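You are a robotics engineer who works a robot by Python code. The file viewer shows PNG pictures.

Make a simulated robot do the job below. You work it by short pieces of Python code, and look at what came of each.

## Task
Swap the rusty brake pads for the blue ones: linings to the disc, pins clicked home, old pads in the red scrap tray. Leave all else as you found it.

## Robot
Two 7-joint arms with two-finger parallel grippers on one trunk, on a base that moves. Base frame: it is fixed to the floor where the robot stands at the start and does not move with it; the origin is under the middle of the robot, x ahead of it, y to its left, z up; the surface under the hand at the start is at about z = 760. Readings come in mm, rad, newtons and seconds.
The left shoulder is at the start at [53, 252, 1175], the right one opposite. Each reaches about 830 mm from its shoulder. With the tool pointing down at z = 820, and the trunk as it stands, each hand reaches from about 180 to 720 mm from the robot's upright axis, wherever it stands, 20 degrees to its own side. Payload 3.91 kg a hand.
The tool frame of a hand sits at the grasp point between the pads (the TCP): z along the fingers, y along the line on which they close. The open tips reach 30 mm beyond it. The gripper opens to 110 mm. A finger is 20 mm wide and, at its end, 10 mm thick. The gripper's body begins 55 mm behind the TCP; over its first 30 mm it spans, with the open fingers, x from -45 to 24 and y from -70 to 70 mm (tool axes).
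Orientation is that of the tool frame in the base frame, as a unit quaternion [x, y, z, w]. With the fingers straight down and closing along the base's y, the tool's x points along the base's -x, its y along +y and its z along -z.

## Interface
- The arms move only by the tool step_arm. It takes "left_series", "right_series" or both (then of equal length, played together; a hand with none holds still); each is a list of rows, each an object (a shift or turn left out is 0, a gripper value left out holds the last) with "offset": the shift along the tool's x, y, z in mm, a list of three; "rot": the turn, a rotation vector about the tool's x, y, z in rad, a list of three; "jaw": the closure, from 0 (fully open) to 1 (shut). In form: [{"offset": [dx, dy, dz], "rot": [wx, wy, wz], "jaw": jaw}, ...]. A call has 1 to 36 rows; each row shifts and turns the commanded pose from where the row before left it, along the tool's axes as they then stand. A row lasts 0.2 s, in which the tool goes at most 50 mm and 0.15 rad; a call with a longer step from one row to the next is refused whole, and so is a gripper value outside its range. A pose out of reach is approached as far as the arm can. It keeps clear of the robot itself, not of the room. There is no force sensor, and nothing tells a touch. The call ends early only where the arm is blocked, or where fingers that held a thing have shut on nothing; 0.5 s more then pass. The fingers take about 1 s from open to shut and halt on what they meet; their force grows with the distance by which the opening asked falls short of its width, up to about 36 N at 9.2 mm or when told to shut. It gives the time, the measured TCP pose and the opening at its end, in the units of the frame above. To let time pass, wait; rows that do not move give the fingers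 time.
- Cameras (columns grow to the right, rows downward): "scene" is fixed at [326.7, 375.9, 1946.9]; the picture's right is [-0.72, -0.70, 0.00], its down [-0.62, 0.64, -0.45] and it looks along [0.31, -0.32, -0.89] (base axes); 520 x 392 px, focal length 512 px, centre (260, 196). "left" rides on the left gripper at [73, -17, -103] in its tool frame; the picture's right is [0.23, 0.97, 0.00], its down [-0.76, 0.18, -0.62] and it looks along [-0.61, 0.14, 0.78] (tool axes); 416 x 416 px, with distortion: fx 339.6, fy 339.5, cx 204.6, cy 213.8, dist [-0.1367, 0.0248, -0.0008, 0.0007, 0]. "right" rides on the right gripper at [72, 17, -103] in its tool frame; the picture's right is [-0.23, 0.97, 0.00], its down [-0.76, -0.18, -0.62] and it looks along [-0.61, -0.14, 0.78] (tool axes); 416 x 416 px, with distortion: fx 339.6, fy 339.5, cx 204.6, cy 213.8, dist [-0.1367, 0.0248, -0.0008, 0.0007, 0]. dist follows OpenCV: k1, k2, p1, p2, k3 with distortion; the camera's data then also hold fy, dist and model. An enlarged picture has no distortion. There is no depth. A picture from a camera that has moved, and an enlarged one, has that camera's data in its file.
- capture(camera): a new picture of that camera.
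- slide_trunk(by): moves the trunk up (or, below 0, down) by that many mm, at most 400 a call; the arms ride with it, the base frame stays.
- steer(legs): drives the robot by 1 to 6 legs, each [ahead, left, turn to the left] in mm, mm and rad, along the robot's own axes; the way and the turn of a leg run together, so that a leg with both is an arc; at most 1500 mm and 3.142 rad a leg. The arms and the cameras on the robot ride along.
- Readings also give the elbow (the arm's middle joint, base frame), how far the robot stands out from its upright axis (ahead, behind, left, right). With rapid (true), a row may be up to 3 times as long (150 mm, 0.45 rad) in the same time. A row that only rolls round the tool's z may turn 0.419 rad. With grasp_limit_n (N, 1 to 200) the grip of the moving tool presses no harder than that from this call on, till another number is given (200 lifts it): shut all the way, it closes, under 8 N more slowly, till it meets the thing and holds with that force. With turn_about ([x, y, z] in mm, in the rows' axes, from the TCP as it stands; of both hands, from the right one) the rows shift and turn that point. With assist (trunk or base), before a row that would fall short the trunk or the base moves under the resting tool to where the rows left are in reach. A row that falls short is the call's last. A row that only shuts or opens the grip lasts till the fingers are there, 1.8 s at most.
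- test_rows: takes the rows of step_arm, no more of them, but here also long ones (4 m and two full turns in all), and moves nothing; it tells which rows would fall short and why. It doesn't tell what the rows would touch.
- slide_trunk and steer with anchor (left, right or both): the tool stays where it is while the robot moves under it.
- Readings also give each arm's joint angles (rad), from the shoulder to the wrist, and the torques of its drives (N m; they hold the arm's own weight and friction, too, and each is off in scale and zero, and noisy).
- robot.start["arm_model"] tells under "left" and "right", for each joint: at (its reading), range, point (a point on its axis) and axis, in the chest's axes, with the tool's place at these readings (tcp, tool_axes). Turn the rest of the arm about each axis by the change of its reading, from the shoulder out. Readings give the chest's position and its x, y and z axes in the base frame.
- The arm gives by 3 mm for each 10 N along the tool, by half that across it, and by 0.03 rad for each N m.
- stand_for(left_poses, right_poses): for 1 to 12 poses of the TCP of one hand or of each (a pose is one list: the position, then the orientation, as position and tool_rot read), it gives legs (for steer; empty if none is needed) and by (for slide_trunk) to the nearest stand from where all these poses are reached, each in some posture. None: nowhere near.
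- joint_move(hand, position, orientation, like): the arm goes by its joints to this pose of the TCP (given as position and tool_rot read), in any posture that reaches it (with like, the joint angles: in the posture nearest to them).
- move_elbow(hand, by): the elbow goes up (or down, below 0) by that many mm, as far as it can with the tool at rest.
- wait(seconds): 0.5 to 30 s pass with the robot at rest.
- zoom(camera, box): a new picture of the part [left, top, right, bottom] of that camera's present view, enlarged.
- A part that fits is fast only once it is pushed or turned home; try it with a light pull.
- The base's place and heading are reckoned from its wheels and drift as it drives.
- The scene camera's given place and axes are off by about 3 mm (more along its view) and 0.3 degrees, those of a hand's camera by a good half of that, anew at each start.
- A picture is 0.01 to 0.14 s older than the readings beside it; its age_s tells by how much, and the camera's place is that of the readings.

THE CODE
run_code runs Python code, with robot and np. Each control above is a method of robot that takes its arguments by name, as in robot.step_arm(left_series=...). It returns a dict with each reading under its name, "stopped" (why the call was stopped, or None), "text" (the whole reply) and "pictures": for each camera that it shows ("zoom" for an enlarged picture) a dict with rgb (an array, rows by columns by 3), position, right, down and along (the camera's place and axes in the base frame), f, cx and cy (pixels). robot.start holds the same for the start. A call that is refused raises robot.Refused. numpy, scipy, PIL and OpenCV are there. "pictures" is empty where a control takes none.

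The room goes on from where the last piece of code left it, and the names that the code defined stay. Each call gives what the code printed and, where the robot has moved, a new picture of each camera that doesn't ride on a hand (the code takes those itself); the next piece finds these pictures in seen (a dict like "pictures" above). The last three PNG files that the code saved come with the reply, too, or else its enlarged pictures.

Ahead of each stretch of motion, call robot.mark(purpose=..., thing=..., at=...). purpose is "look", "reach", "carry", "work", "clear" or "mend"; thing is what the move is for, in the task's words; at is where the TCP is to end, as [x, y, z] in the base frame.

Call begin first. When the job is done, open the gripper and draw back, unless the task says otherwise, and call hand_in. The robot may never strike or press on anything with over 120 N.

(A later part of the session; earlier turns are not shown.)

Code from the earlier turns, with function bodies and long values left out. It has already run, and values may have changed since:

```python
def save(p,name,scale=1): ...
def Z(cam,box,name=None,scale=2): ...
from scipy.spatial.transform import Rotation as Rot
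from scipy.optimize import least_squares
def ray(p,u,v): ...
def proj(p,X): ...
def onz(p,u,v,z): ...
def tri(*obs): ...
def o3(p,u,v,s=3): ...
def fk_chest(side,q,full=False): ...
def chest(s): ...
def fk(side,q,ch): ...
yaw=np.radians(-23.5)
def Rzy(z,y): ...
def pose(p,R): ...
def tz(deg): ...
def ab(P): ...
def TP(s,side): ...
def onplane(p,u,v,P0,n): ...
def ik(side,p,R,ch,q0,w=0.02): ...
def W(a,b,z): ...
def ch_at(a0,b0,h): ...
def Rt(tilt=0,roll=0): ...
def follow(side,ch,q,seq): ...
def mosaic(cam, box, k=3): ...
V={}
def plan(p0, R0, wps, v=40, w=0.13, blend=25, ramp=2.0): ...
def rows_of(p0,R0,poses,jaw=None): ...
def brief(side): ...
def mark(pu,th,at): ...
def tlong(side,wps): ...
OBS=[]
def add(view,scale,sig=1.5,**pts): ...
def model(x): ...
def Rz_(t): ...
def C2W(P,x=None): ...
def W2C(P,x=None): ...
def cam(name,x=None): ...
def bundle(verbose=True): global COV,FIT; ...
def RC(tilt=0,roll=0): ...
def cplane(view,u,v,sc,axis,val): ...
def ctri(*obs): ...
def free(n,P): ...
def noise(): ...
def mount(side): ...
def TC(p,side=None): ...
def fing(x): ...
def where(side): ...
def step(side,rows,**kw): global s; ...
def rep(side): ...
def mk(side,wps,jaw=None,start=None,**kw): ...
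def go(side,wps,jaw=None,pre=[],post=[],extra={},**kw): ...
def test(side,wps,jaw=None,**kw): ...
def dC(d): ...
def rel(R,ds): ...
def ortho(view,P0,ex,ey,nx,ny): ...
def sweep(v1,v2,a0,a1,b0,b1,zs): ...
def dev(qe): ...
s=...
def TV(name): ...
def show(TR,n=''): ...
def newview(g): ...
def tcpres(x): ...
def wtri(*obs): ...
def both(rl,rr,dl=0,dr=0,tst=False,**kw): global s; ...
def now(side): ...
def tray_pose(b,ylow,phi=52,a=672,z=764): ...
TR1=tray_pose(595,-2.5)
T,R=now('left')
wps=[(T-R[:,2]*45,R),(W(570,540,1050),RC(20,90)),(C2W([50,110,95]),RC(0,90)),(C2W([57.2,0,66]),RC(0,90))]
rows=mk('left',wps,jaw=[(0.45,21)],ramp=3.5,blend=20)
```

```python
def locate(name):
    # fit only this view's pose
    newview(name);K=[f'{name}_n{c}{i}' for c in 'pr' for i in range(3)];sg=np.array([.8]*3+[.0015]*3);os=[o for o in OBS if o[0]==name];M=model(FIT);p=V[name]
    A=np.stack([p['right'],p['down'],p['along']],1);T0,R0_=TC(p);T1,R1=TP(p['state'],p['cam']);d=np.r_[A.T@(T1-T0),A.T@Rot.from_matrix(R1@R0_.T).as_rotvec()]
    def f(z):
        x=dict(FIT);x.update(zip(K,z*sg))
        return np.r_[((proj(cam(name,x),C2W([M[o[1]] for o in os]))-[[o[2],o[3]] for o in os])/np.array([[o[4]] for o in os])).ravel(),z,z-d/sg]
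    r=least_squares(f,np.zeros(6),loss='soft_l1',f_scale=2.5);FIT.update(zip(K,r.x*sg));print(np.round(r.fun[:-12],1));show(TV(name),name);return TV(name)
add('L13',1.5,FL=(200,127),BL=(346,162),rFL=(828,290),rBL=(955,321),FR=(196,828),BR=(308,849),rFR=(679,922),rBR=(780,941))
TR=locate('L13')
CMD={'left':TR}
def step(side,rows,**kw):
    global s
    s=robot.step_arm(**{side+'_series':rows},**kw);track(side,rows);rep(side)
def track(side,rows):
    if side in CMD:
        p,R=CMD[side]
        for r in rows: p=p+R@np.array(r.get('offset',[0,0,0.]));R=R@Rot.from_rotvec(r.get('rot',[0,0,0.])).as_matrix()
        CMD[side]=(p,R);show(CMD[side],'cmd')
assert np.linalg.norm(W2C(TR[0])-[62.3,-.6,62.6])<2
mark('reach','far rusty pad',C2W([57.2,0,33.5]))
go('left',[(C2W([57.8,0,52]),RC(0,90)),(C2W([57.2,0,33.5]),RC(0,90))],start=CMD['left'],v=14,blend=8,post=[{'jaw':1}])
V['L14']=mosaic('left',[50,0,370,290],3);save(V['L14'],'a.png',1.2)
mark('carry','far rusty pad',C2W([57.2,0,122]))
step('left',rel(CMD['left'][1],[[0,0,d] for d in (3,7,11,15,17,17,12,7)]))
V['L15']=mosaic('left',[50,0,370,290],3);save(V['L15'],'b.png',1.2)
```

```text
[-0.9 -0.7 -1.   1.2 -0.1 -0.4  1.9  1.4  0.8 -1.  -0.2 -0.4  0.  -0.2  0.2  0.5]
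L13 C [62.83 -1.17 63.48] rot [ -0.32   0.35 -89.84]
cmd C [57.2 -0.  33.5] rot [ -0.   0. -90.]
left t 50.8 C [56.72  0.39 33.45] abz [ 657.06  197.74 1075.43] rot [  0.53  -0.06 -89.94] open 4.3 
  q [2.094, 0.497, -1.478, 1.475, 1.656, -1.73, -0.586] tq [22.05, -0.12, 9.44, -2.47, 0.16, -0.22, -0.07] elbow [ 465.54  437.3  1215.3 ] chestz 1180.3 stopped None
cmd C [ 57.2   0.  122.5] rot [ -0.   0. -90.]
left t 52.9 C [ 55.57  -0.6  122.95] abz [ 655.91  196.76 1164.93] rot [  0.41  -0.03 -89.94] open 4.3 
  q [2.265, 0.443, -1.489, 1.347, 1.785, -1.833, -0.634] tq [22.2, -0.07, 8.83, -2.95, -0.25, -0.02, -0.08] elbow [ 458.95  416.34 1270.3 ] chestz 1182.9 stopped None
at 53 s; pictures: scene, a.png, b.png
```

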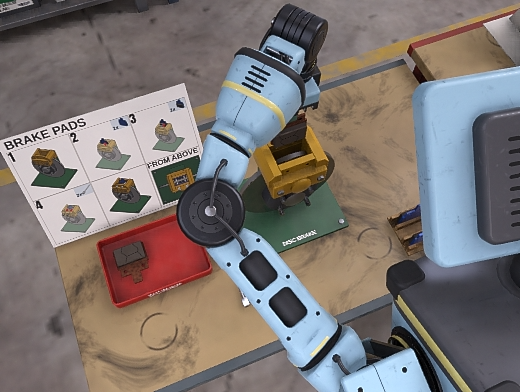

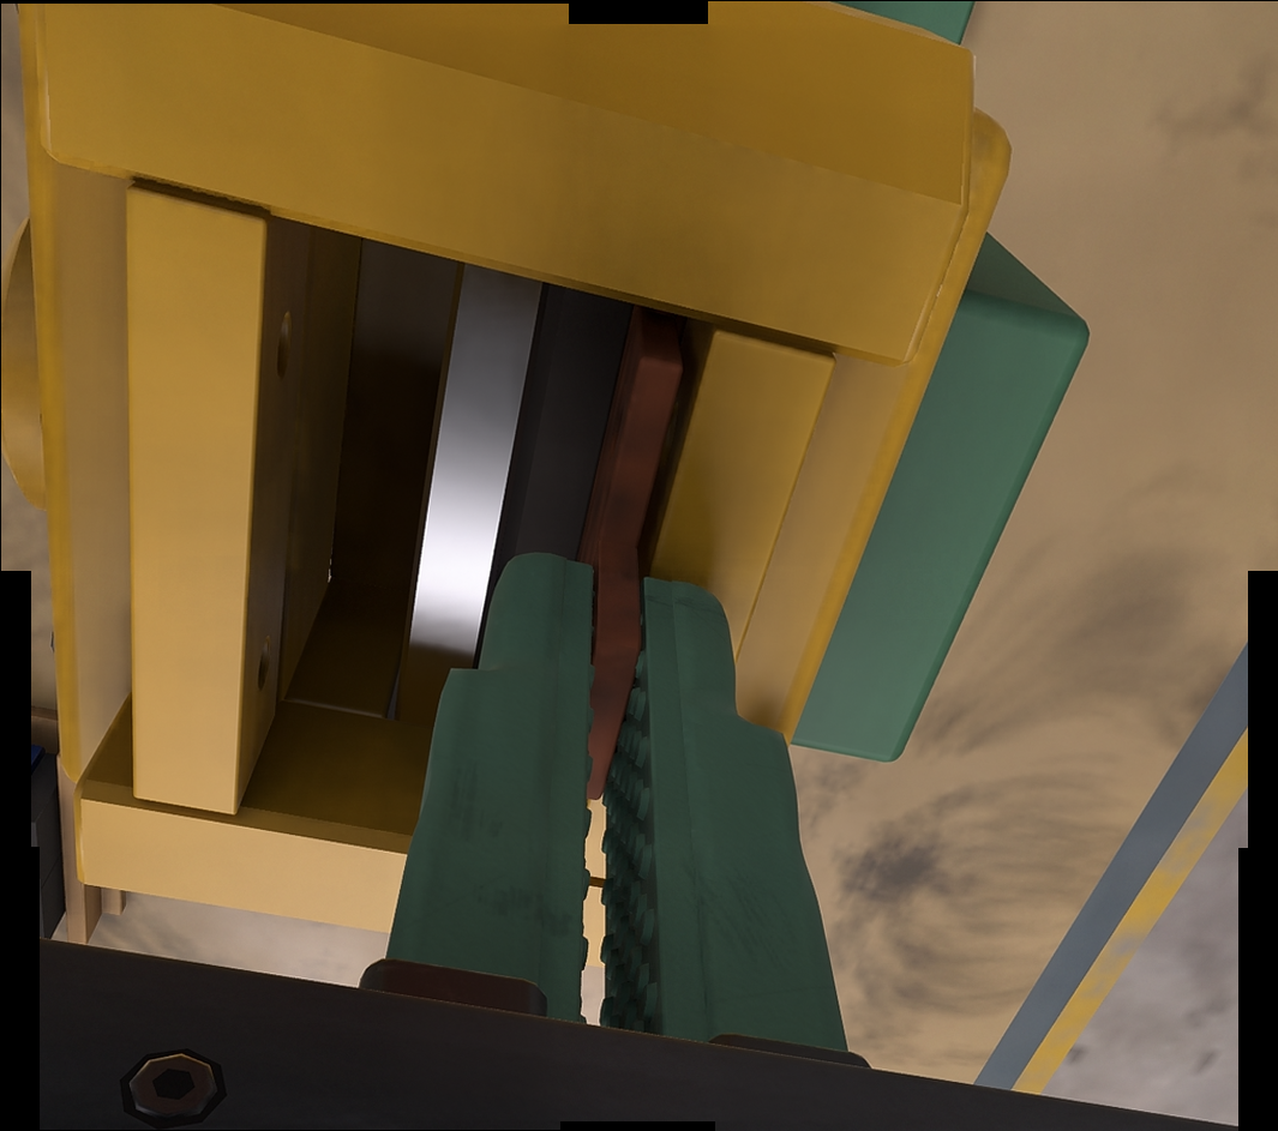

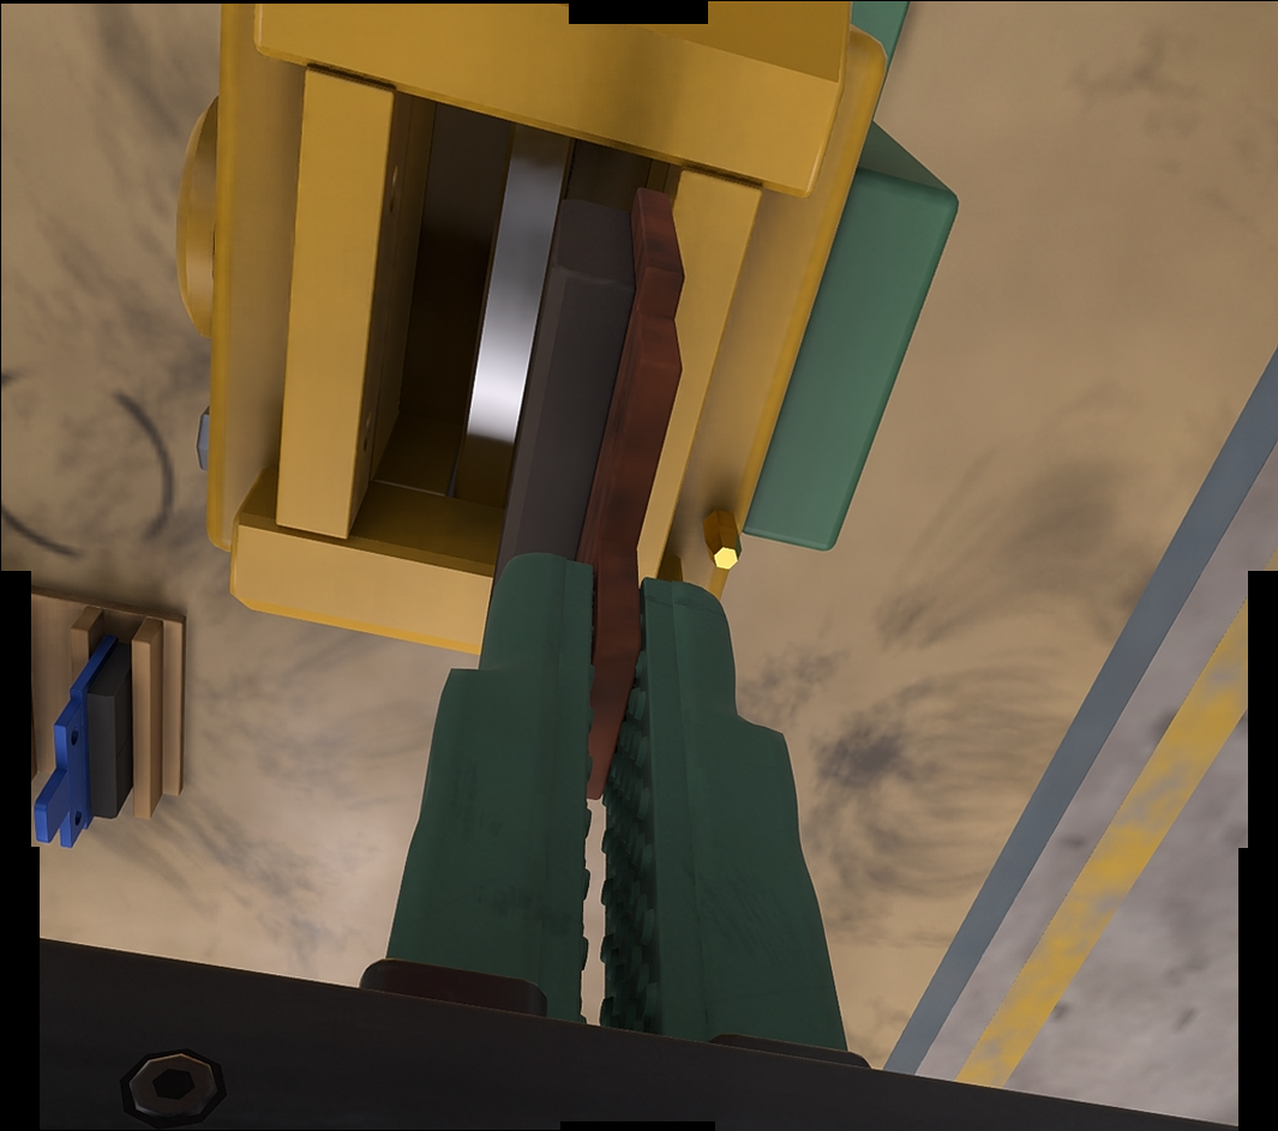

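```python
add('L15',1.2,FL=(306,69),BL=(393,92),rFL=(681,170),rBL=(761,190),FR=(277,525),BR=(348,538),nip=(726,557));locate('L15')
add('L14',1.2,FL=(127,187),BL=(266,220),rFL=(717,331),rBL=(835,358),FR=(133,797),BR=(236,814));locate('L14')
TR2=tray_pose(490,-14,z=765.5,a=676)
wps=[(W(640,320,1160),RC(3,90)),(TR2[0]+[0,0,110],RC(45,90)),TR2]
test('left',wps,ramp=3.5,start=CMD['left'])
mark('carry','far rusty pad',TR2[0])
go('left',wps,ramp=3.5,start=CMD['left'])
save(robot.capture(camera='left')['pictures']['left'],'a.png',2.5)
V['S12']=mosaic('scene',[250,120,336,185],6);save(V['S12'],'c.png',2)
```

```text
[ 0.2  0.5 -0.2  0.3  0.9 -0.8  0.1 -0.3 -0.1 -0.7 -0.7  0.4  0.1  0.1]
L15 C [ 55.82   0.08 122.96] rot [  0.44  -0.02 -89.94]
[ 0.2 -0.5 -0.5 -0.  -0.6 -0.7  0.5  0.7  1.2  0.2 -0.5  0.3]
L14 C [56.51  0.89 33.58] rot [  0.53  -0.05 -89.94]
17 every row is in reach
cmd C [   1.2   292.72 -201.41] rot [ 40.43 -40.74 -83.21]
left t 56.7 C [   0.02  292.2  -200.99] abz [601.48 489.77 840.98] rot [ 40.18 -40.54 -83.56] open 4.3 
  q [1.539, 1.4, -1.792, 1.95, 0.033, -0.538, 0.0] tq [12.09, 6.26, 8.81, -0.55, -0.81, -0.09, -0.17] elbow [ 235.03  626.37 1133.7 ] chestz 1181.6 stopped None
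at 57 s; pictures: scene, a.png, c.png
```

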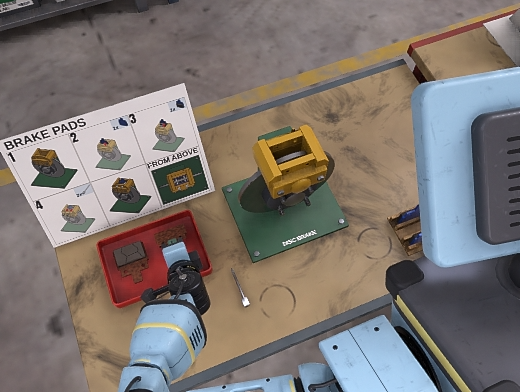

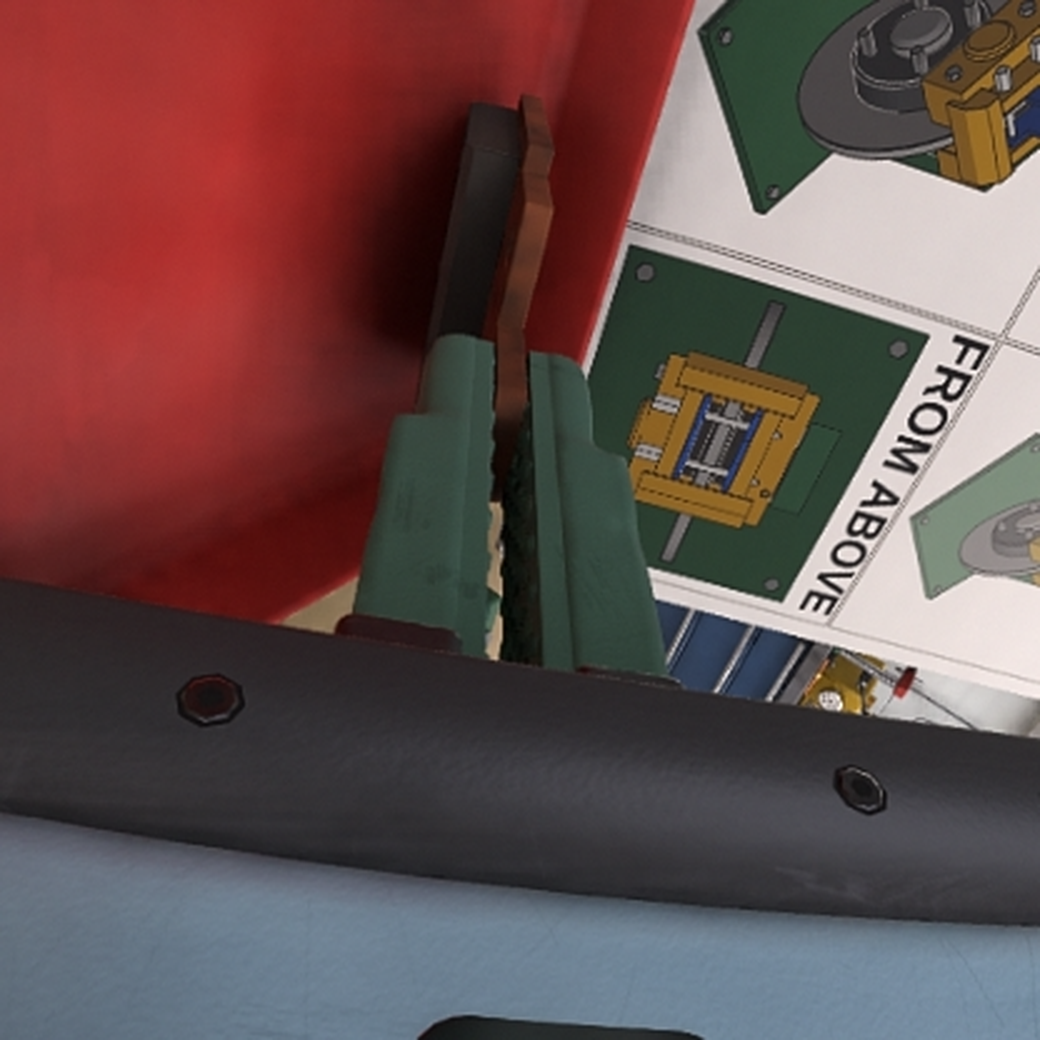

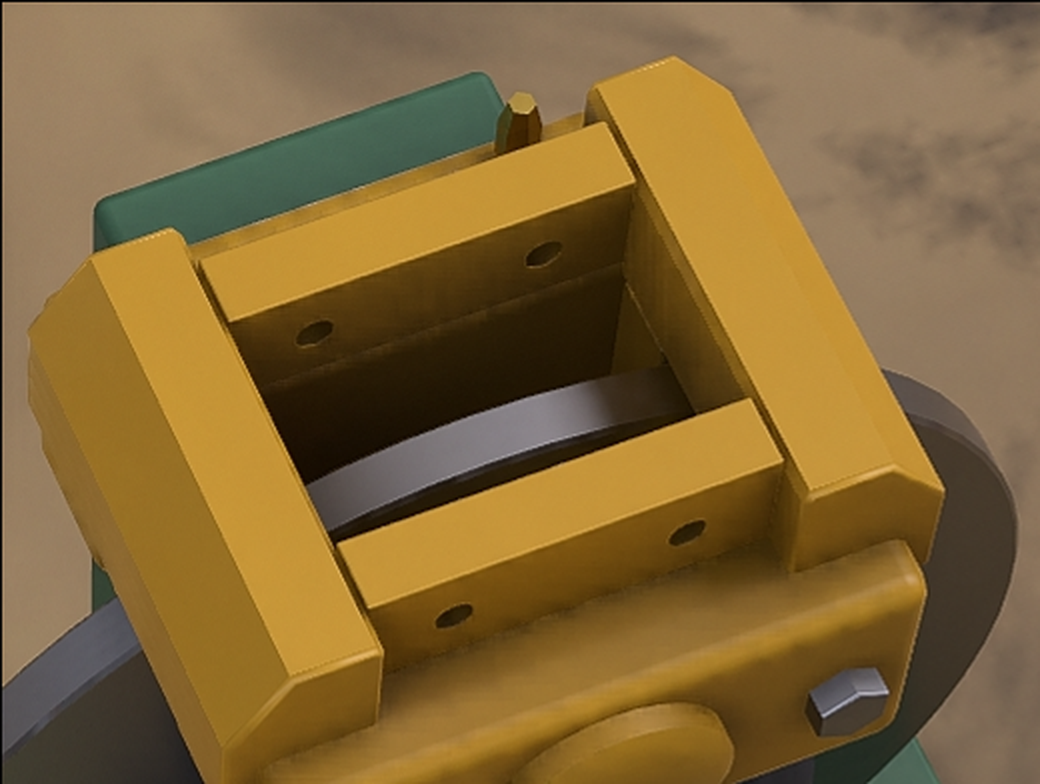

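```python
T,R=CMD['left']
wps=[(T-R[:,2]*45,R),(W(480,410,970),RC(20,90)),(W(435,130,985),RC(0,90)),(W(421,-60,955),RC(0,90)),(W(421.2,-81.5,912),RC(0,90))]
rows=mk('left',wps,jaw=[(0.45,24)],ramp=3.5,blend=22,start=CMD['left'])
tx=robot.test_rows(left_series=rows)['text'];print(len(rows),tx)
assert 'every row' in tx
mark('clear','far rusty pad',T-R[:,2]*45)
step('left',[{'jaw':1-42/110}])
mark('reach','first blue pad',W(421.2,-81.5,876.5))
step('left',rows)
V['L16']=mosaic('left',[50,0,370,290],3);save(V['L16'],'a.png',1.5)
```

```text
23 every row is in reach
cmd C [   1.2   292.72 -201.41] rot [ 40.43 -40.74 -83.21]
left t 58.1 C [   0.72  293.57 -200.71] abz [602.19 491.13 841.26] rot [ 40.46 -40.91 -83.55] open 42.7 
  q [1.531, 1.401, -1.787, 1.944, 0.012, -0.531, 0.019] tq [10.62, 5.29, 8.04, -1.2, -0.71, -0.07, -0.06] elbow [ 234.92  621.85 1129.4 ] chestz 1181.6 stopped None
cmd C [-178.07 -279.76 -129.98] rot [ -0.   0. -90.]
left t 63.2 C [-177.6  -278.84 -131.92] abz [421.67 -80.58 910.06] rot [  0.25   0.2  -90.2 ] open 24.7 
  q [1.78, -0.154, -1.642, 1.693, 1.381, -1.557, 0.276] tq [15.35, -1.46, 8.63, -0.51, -0.28, -0.04, -0.2] elbow [ 476.13  221.09 1112.3 ] chestz 1183.3 stopped None
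at 63 s; pictures: scene, a.png
```

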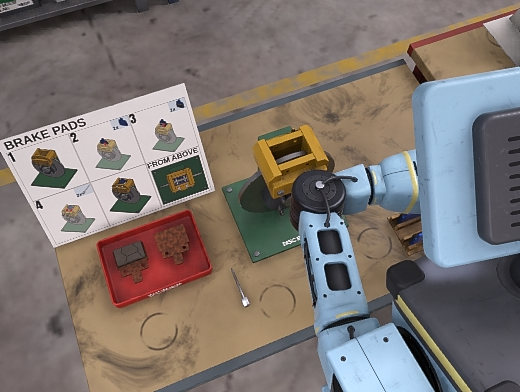

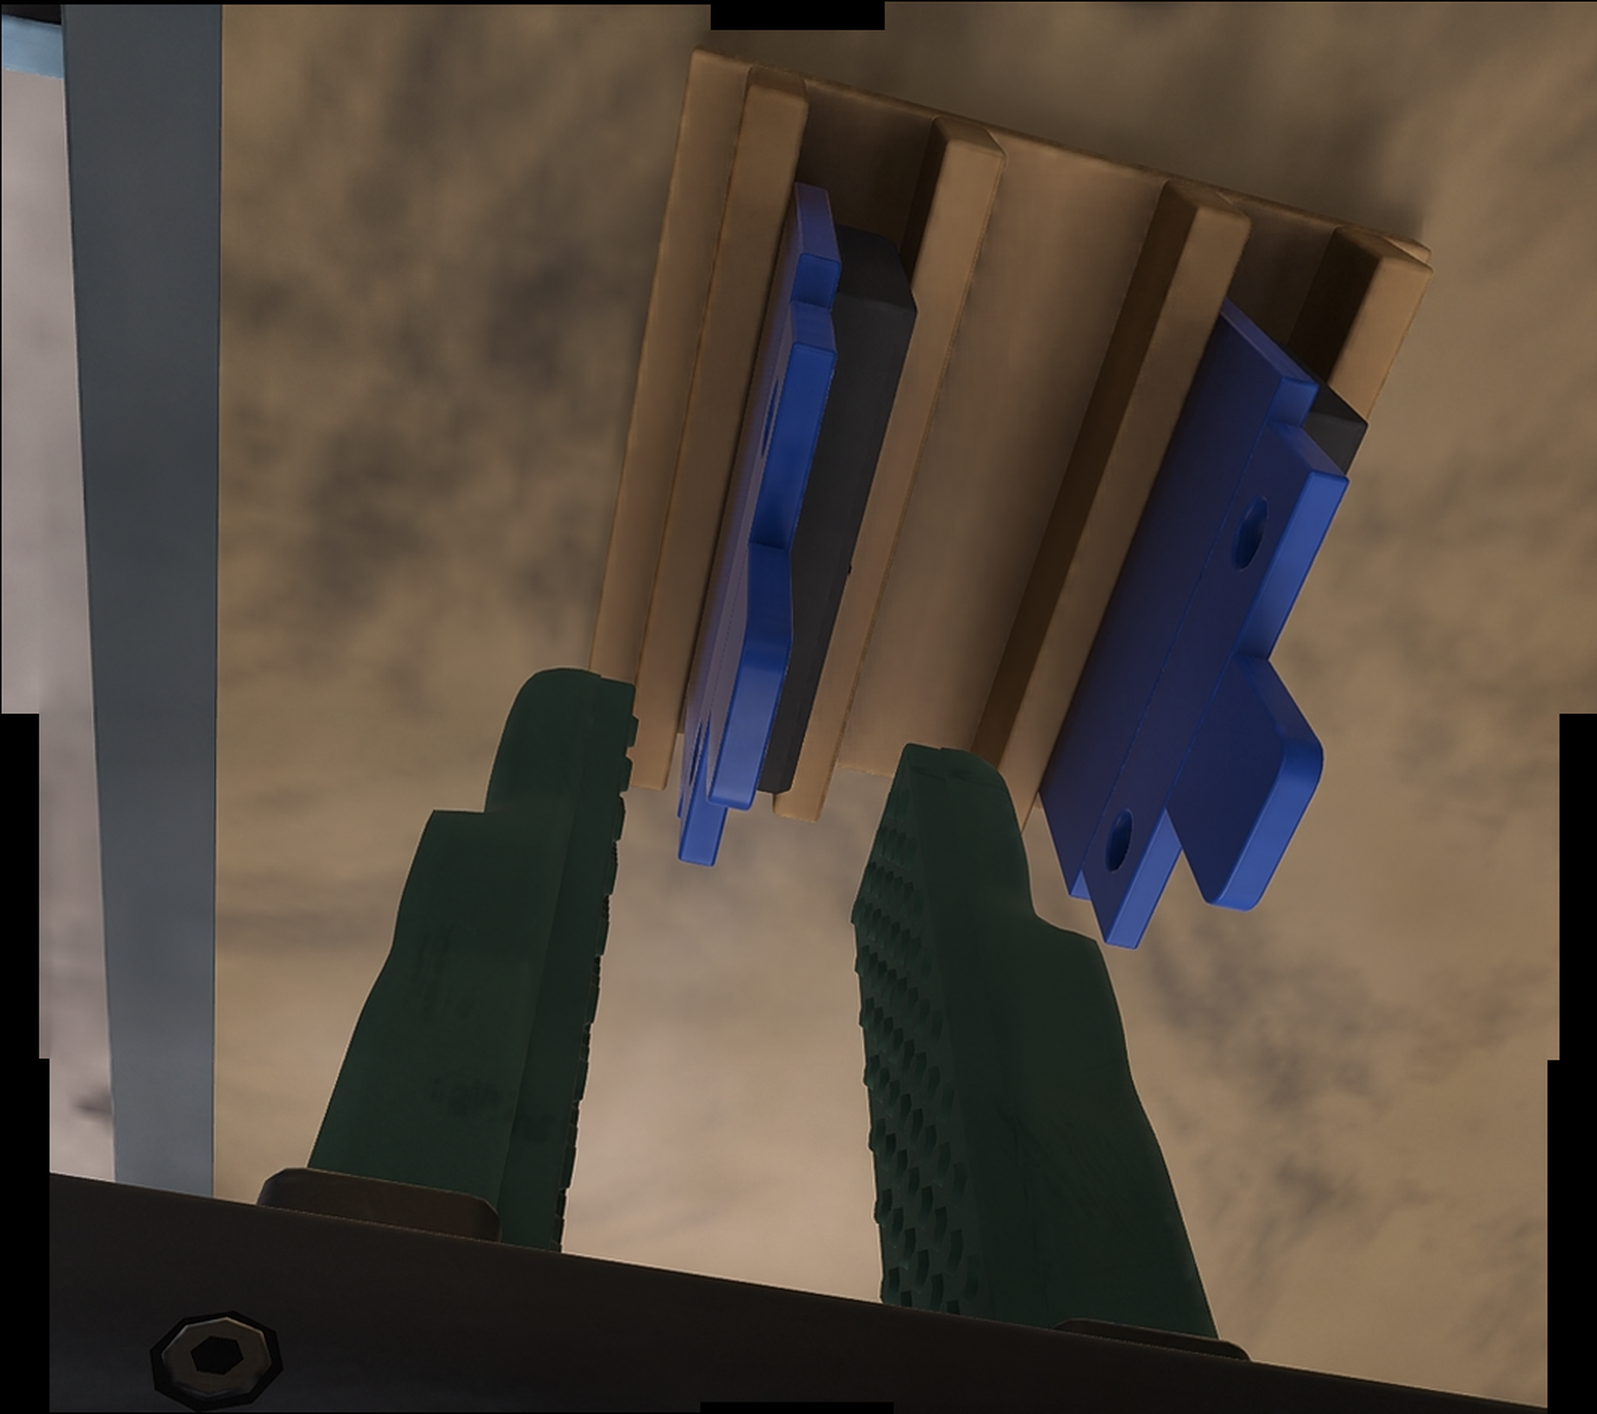

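```python
PM={}
for sn,g in(('L',1),('R',-1)):
    for fn,h in(('b',-1),('f',1)):
        PM['sh'+sn+fn]=(2.35*h,32.8*g,9.8);PM['ho'+sn+fn]=(2.5*h,22*g,0);PM['lo'+sn+fn]=(2.35*h,37.7*g,-10.2);PM['tb'+sn+fn]=(2.35*h,11*g,10);PM['bo'+sn+fn]=(2.35*h,37.7*g,-57.5)
def fitpad(obs,P0,R0_,sig_rot=(.003,.02,.05),v=True):
    cs=[cam(o[0]) for o in obs]
    def f(z):
        R=R0_@Rot.from_rotvec(z[3:]).as_matrix();r=[]
        for (vw,sc,pts),c in zip(obs,cs):
            r.append(((proj(c,P0+z[:3]+np.array([PM[k] for k in pts])@R.T)+.5)*sc-.5-np.array(list(pts.values()))).ravel()/1.5)
        return np.concatenate(r+[z[3:]/sig_rot])
    r=least_squares(f,np.zeros(6),loss='soft_l1',f_scale=2.5)
    if v: print(np.round(r.fun,1),'sd',np.sqrt(np.diag(np.linalg.inv(r.jac.T@r.jac)))*[1,1,1,57,57,57])
    return P0+r.x[:3],R0_@Rot.from_rotvec(r.x[3:]).as_matrix()
def intool(TR,PR): 
    p=TR[1].T@(PR[0]-TR[0]);R=TR[1].T@PR[1];return p,R
B1=fitpad([('L16',1.5,dict(shLb=(792,343),shLf=(836,352),shRb=(678,862),shRf=(715,866),loLb=(800,253),loLf=(841,262),tbLb=(749,544),tbLf=(790,547),boLb=(795,183),boLf=(827,190)))],W(421,-81,829),Rz_(yaw))
B2=fitpad([('L16',1.5,dict(shLb=(1311,472),shLf=(1349,481),shRb=(1105,944),shRf=(1137,949),hoLb=(1251,533),hoRb=(1119,841),loLb=(1282,375),loLf=(1318,384),loRb=(1068,895)))],W(481,-81,829),Rz_(yaw))
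for B in(B1,B2): print(ab(B[0]),np.degrees(Rot.from_matrix(Rz_(yaw+FIT['cyaw']).T@B[1]).as_rotvec()))
print(ab(TC(V['L16'])[0]),ab(s['left_position']))
```

```text
[ 0.6 -0.9 -0.2 -0.   0.9 -0.6 -0.6  1.2  0.2 -0.1 -0.7  0.6  0.3 -2.2 -0.5  1.8 -0.3 -0.3  0.2  0.7  0.8 -0.1 -0. ] sd [0.07 0.13 0.44 0.11 0.16 0.15]
[ 0.5 -1.2  0.9 -0.9 -0.1 -0.2 -0.1  0.5 -1.5 -0.2 -0.3 -0.2 -0.1  1.1 -0.2  1.1  0.8  0.1  0.9  0.3 -0.1] sd [0.12 0.21 0.44 0.17 0.43 0.15]
[421.25 -80.51 827.87] [ 0.14 -0.1   0.11]
[481.01 -80.95 827.6 ] [ 0.15  0.38 -0.02]
[421.58 -80.45 909.32] [421.77 -80.72 910.8 ]
at 63 s; pictures: none, as the robot has not moved
```

```python
T,R=TC(V['L16']);d=B1[0]+[0,0,47]-T
mark('reach','first blue pad',B1[0]+[0,0,47])
go('left',[(CMD['left'][0]+d,RC(0,90))],start=CMD['left'],v=16,post=[{'jaw':1}])
V['L17']=mosaic('left',[50,0,370,290],3);save(V['L17'],'a.png',1.5)
T,R=CMD['left']
wps=[(T+[0,0,70],R),(W(450,-40,1120),R),(C2W([5,-70,140]),R),(C2W([18.5,0,135]),R),(C2W([18.5,0,116]),R)]
ps=plan(T,R,wps,ramp=4,blend=20,v=38)
for p,_ in ps: print(W2C(p)-[0,0,106])
test('left',wps,ramp=4,blend=20,v=38,start=CMD['left'])
```

```text
cmd C [-178.4  -279.81 -164.43] rot [ -0.   0. -90.]
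left t 64.9 C [-178.82 -278.35 -165.96] abz [420.46 -80.09 876.02] rot [  0.32   0.2  -90.18] open 4.2 
  q [1.738, -0.152, -1.709, 1.67, 1.333, -1.499, 0.269] tq [15.62, -2.11, 8.93, 0.09, -0.11, 0.19, -0.17] elbow [ 474.62  223.06 1096.8 ] chestz 1183.2 stopped None
[-178.4  -279.81 -265.92]
[-178.4  -279.81 -252.4 ]
[-178.4  -279.81 -229.86]
[-177.58 -278.63 -198.52]
[-172.25 -270.97 -163.84]
[-166.45 -262.62 -129.29]
[-160.64 -254.28  -94.74]
[-154.84 -245.93  -60.19]
[-146.43 -235.04  -29.33]
[-124.29 -210.77  -17.89]
[-100.74 -185.13   -8.44]
[ -77.19 -159.49    1.01]
[ -53.65 -133.85   10.46]
[ -30.1  -108.21   19.91]
[ -6.61 -82.54  29.32]
[  8.42 -51.98  32.68]
[ 14.42 -21.16  30.47]
[17.84 -3.42 24.78]
[18.45 -0.28 14.24]
[18.5 -0.  10. ]
20 every row is in reach
at 65 s; pictures: scene, a.png
```

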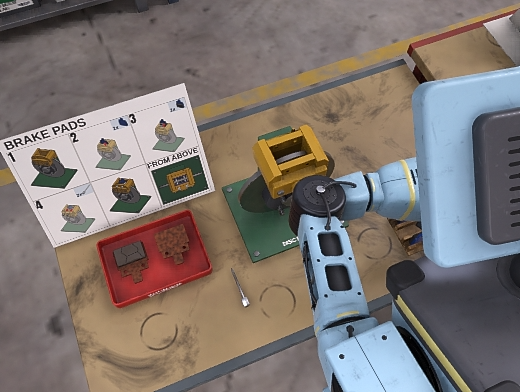

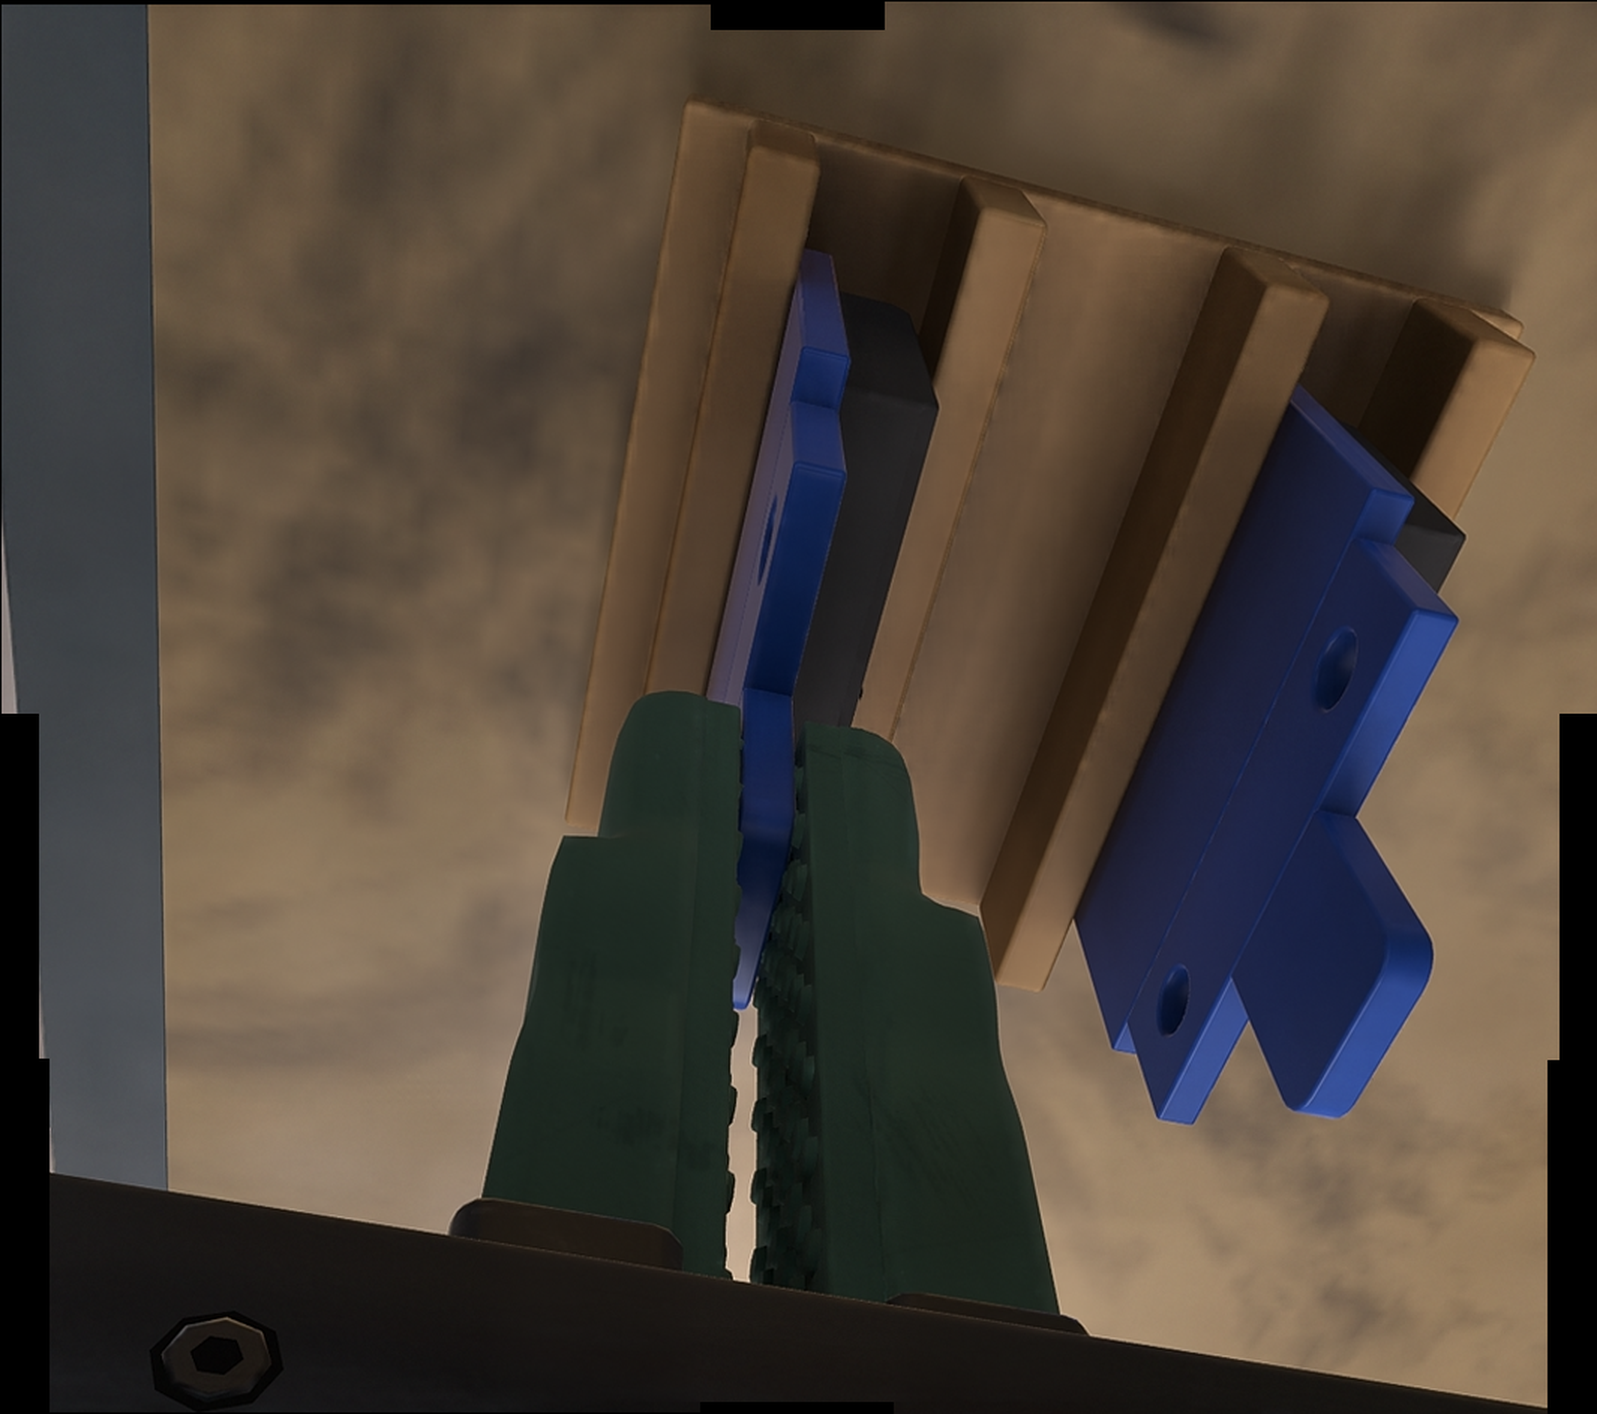

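```python
mark('carry','first blue pad',C2W([17,0,33.3]))
go('left',wps,ramp=4,blend=20,v=38,start=CMD['left'])
V['L18']=mosaic('left',[50,0,370,290],3);save(V['L18'],'a.png',1.5)
V['S13']=mosaic('scene',[256,120,342,185],6);save(V['S13'],'c.png',3)
```

```text
cmd C [ 18.5   0.  116. ] rot [  0.  -0. -90.]
left t 69.3 C [ 16.94   0.86 115.33] abz [ 617.28  198.37 1157.31] rot [  0.23   0.21 -90.12] open 4.1 
  q [2.313, 0.525, -1.546, 1.546, 1.864, -1.775, -0.524] tq [20.78, -0.24, 9.09, -4.33, -0.13, 0.06, -0.12] elbow [ 441.47  441.99 1277.8 ] chestz 1183.4 stopped None
at 69 s; pictures: scene, a.png, c.png
```

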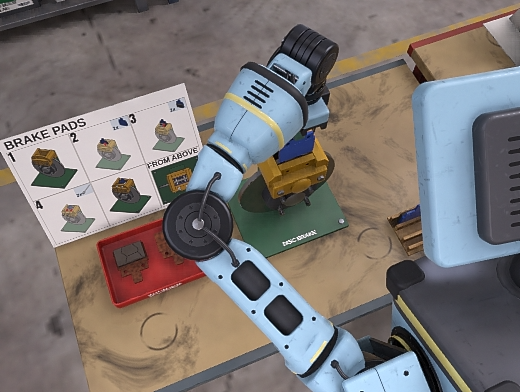

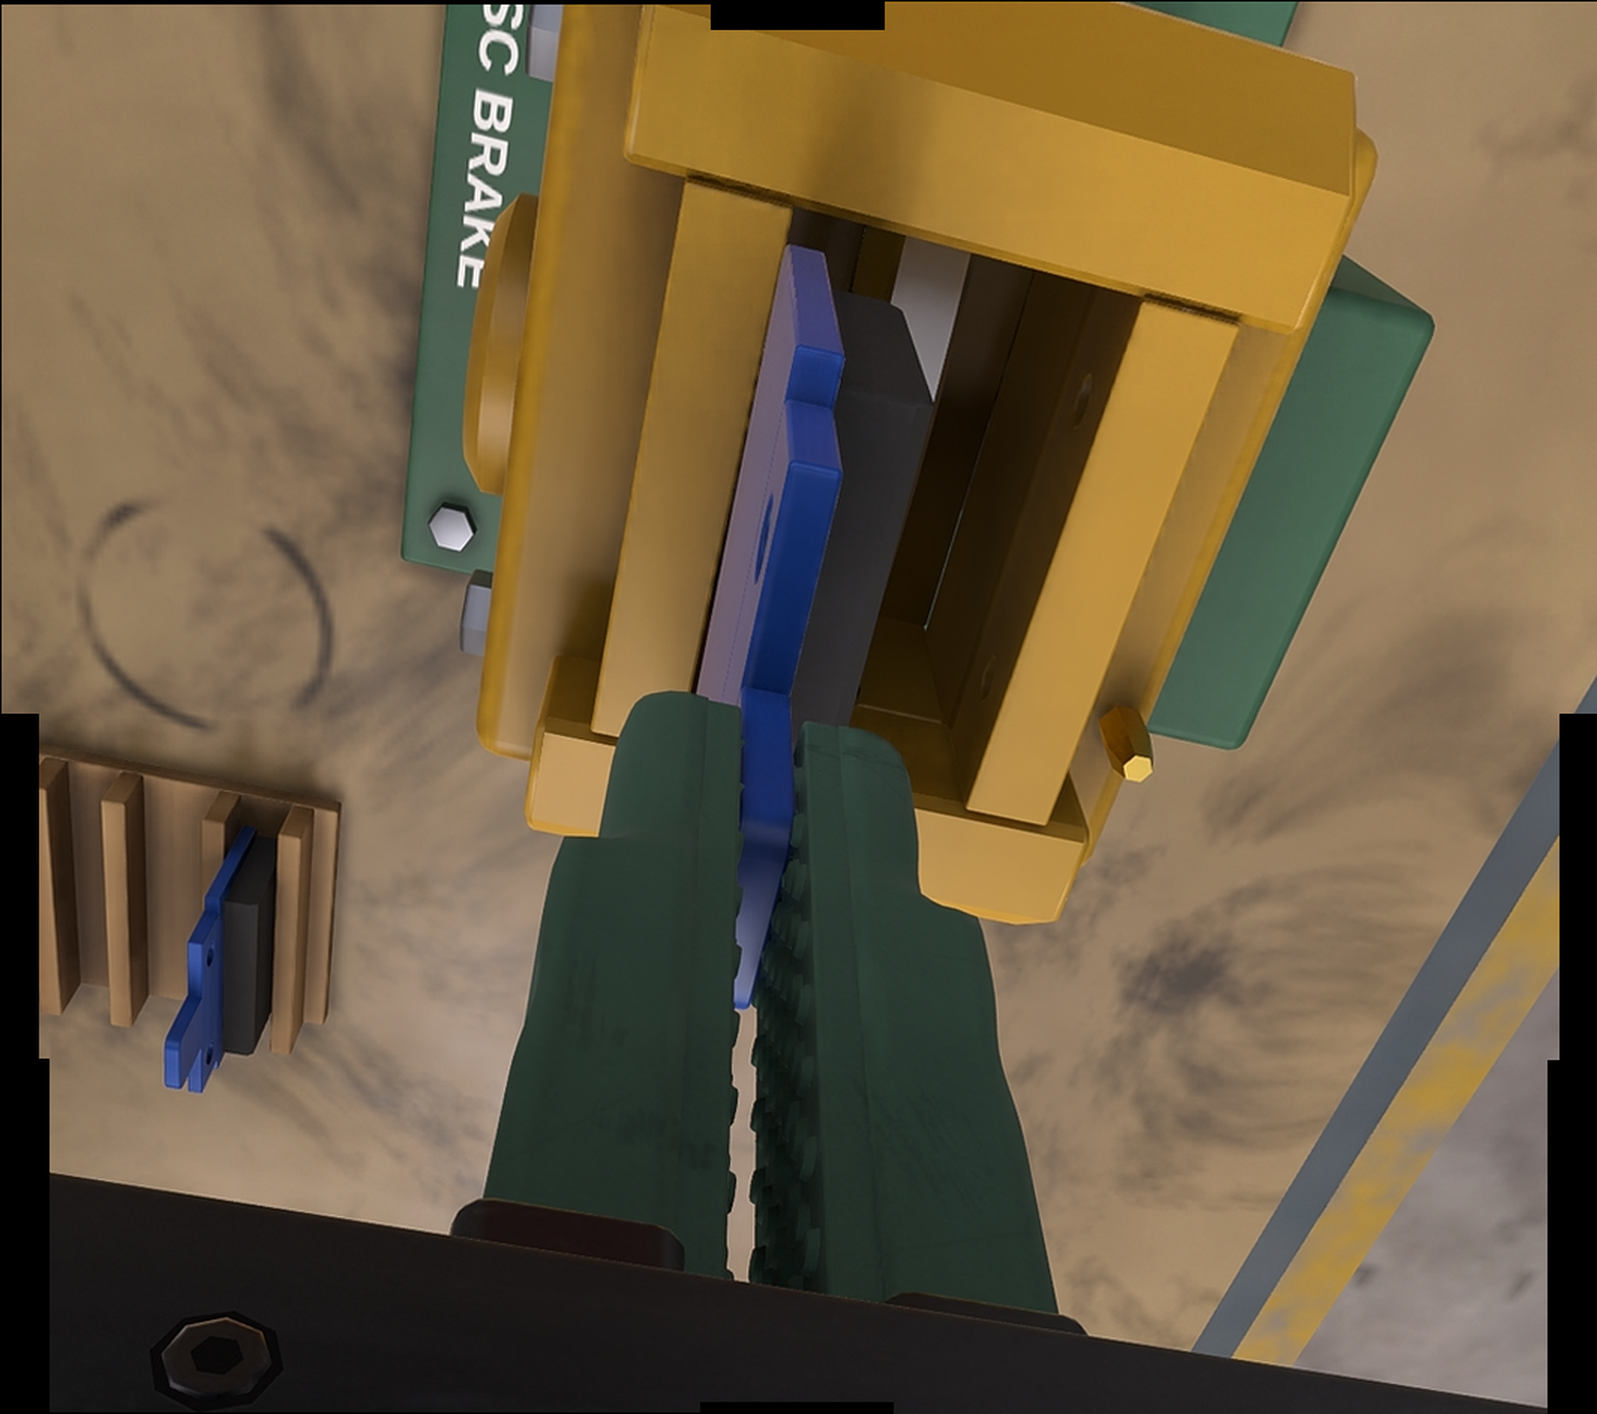

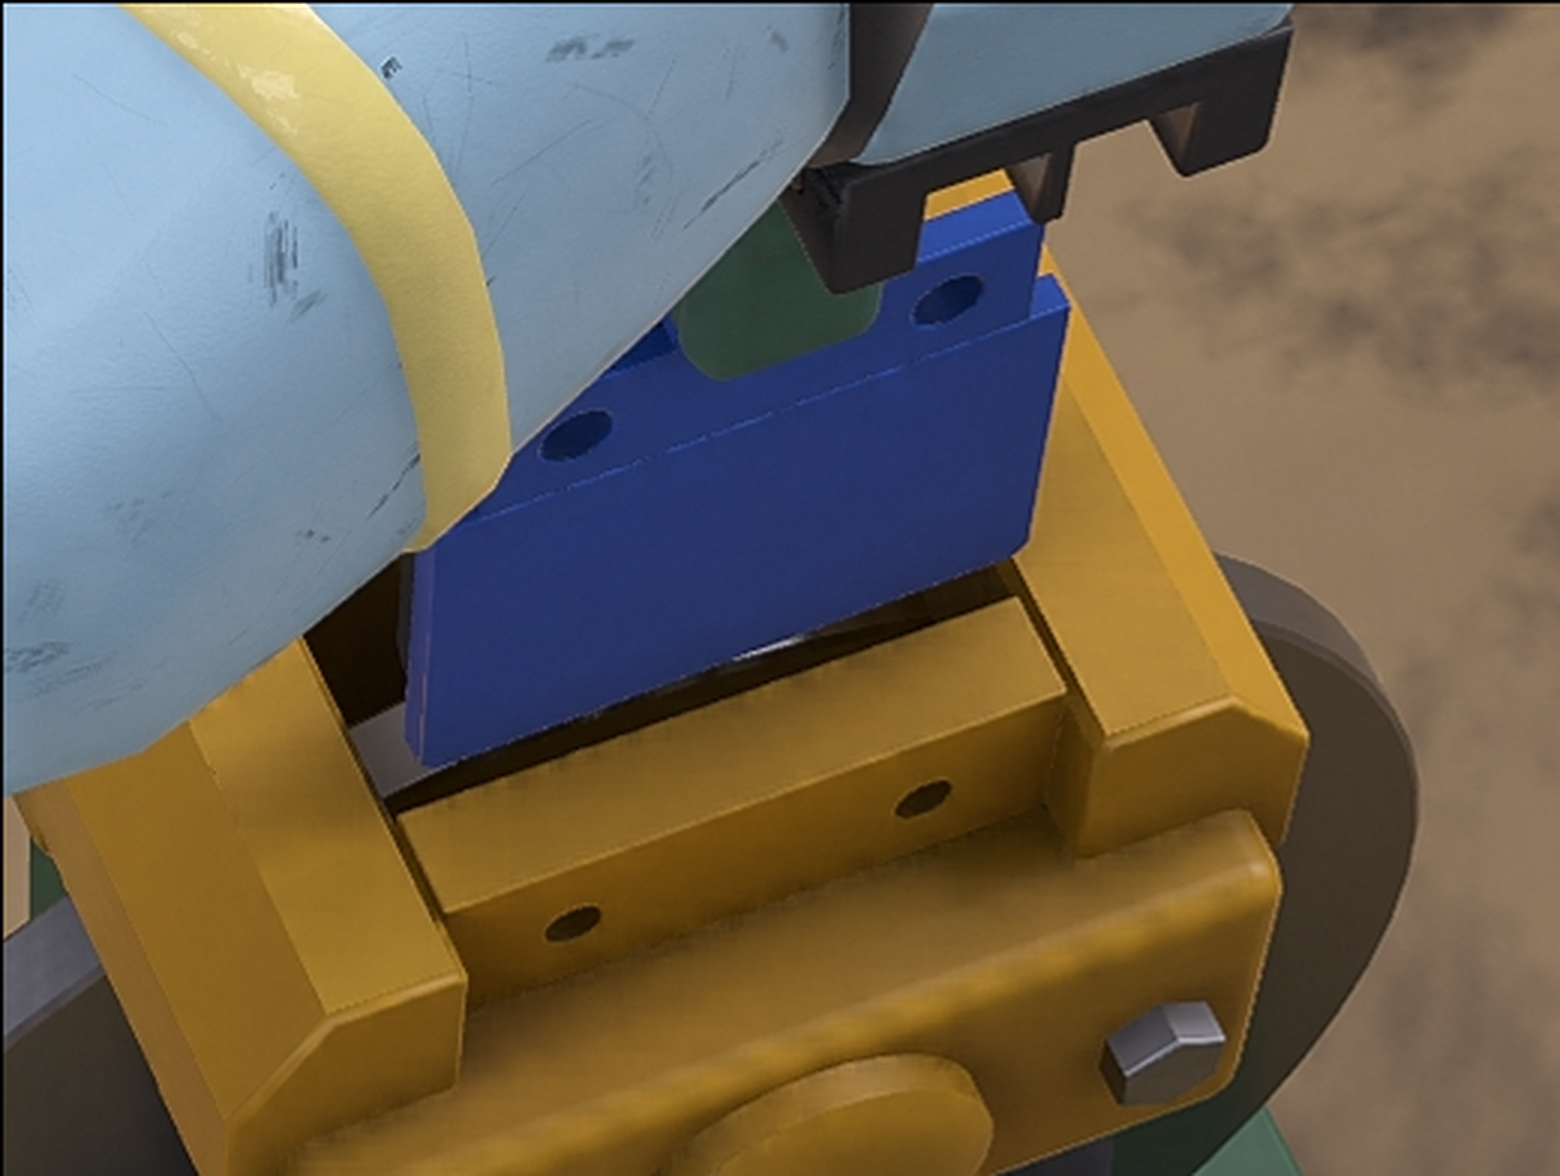

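```python
add('L18',1.5,FL=(686,182),BL=(791,208),rFL=(1143,303),rBL=(1238,324),rFR=(967,809),rBR=(1048,825),FR=(591,730),nip=(1137,767),boFR=(451,527))
TR=locate('L18')
for k in list(PM):
    if k.startswith('bo'): PM[k]=(PM[k][0],PM[k][1],-56.5);PM['bc'+k[2:]]=(PM[k][0],np.sign(PM[k][1])*36,-58.3)
P=fitpad([('L18',1.5,dict(shLb=(790,460),shLf=(842,471),loLb=(797,345),loLf=(844,356),tbLb=(744,687),tbLf=(790,692),boLb=(790,244),boLf=(824,252))),('S13',3,dict(hoLb=(576,435),hoRb=(948,300),loRb=(1070,305),shRb=(1042,220),boRb=(1029,540),bcRb=(1014,556),bcLb=(436,767),boLb=(421,764)))],C2W([17,0,68]),Rz_(yaw+FIT['cyaw']),sig_rot=(.01,.02,.02))
def showpad(P):
    print('pad holes',W2C(P[0]),'bottom',W2C(P[0]+P[1]@[0,0,-58]),'rot',np.degrees(Rot.from_matrix(Rz_(yaw+FIT['cyaw']).T@P[1]).as_rotvec()))
showpad(P);print(intool(TR,P)[0])
n=P[1][:,1]
for uv in((933,403),(902,309),(888,302)): print(P[1].T@(onplane(*o3(cam('L18'),*uv,1.5),P[0]+n*34,n)-P[0]))
```

```text
[ 0.  -0.1 -0.1  0.7 -0.  -1.7  0.6  0.9 -0.5 -0.7 -1.5 -0.5  0.5  0.6  0.8  0.3  0.   1.1]
L18 C [ 17.19   0.59 115.38] rot [  0.21   0.15 -90.09]
[ 1.6  0.5  0.9  0.4 -0.3 -0.2 -0.6 -0.5  0.2 -2.2  0.7  0.4 -4.7  0.2 -2.2  0.7  0.2  1.5 -0.   2.4 -0.6  2.5  3.1 -1.4 -0.6 -0.3 -0.6 -1.9 -1.  -1.6  0.2
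 -1.8  0.6  1.   0.8] sd [0.07 0.12 0.29 0.08 0.12 0.13]
pad holes [16.95 -1.53 67.88] bottom [15.79 -1.21  9.89] rot [0.32 1.15 0.9 ]
[-2.31 -0.26 47.5 ]
[ 13.11  34.   -14.88]
[ 13.48  34.   -54.75]
[ 11.86  34.   -56.84]
at 69 s; pictures: none, as the robot has not moved
```

```python
def rotC(deg): return Rot.from_rotvec(dC(np.radians(deg))).as_matrix()
T,R=CMD['left'];R2=rotC([-0.1,-1.0,0])@R
go('left',[(T+dC([0.3,1.4,-5]),R2),(T+dC([0.2,1.4,-15]),R2),(T+dC([-0.3,1.4,-33]),R2)],start=CMD['left'],v=8,w=.01,blend=3,ramp=1.5)
V['L19']=mosaic('left',[50,0,370,290],3);save(V['L19'],'a.png',1.5)
V['S14']=mosaic('scene',[256,120,342,185],6);save(V['S14'],'c.png',3)
```

```text
cmd C [18.2  1.4 83. ] rot [  0.7   -0.87 -90.  ]
left t 71.0 C [17.6   2.77 82.63] abz [ 617.95  200.27 1124.61] rot [  0.85  -0.91 -90.03] open 4.1 
  q [2.258, 0.559, -1.559, 1.616, 1.808, -1.712, -0.501] tq [20.4, -0.51, 9.46, -4.04, -0.22, -0.07, -0.18] elbow [ 444.1   449.24 1259.4 ] chestz 1183.4 stopped None
at 71 s; pictures: scene, a.png, c.png
```

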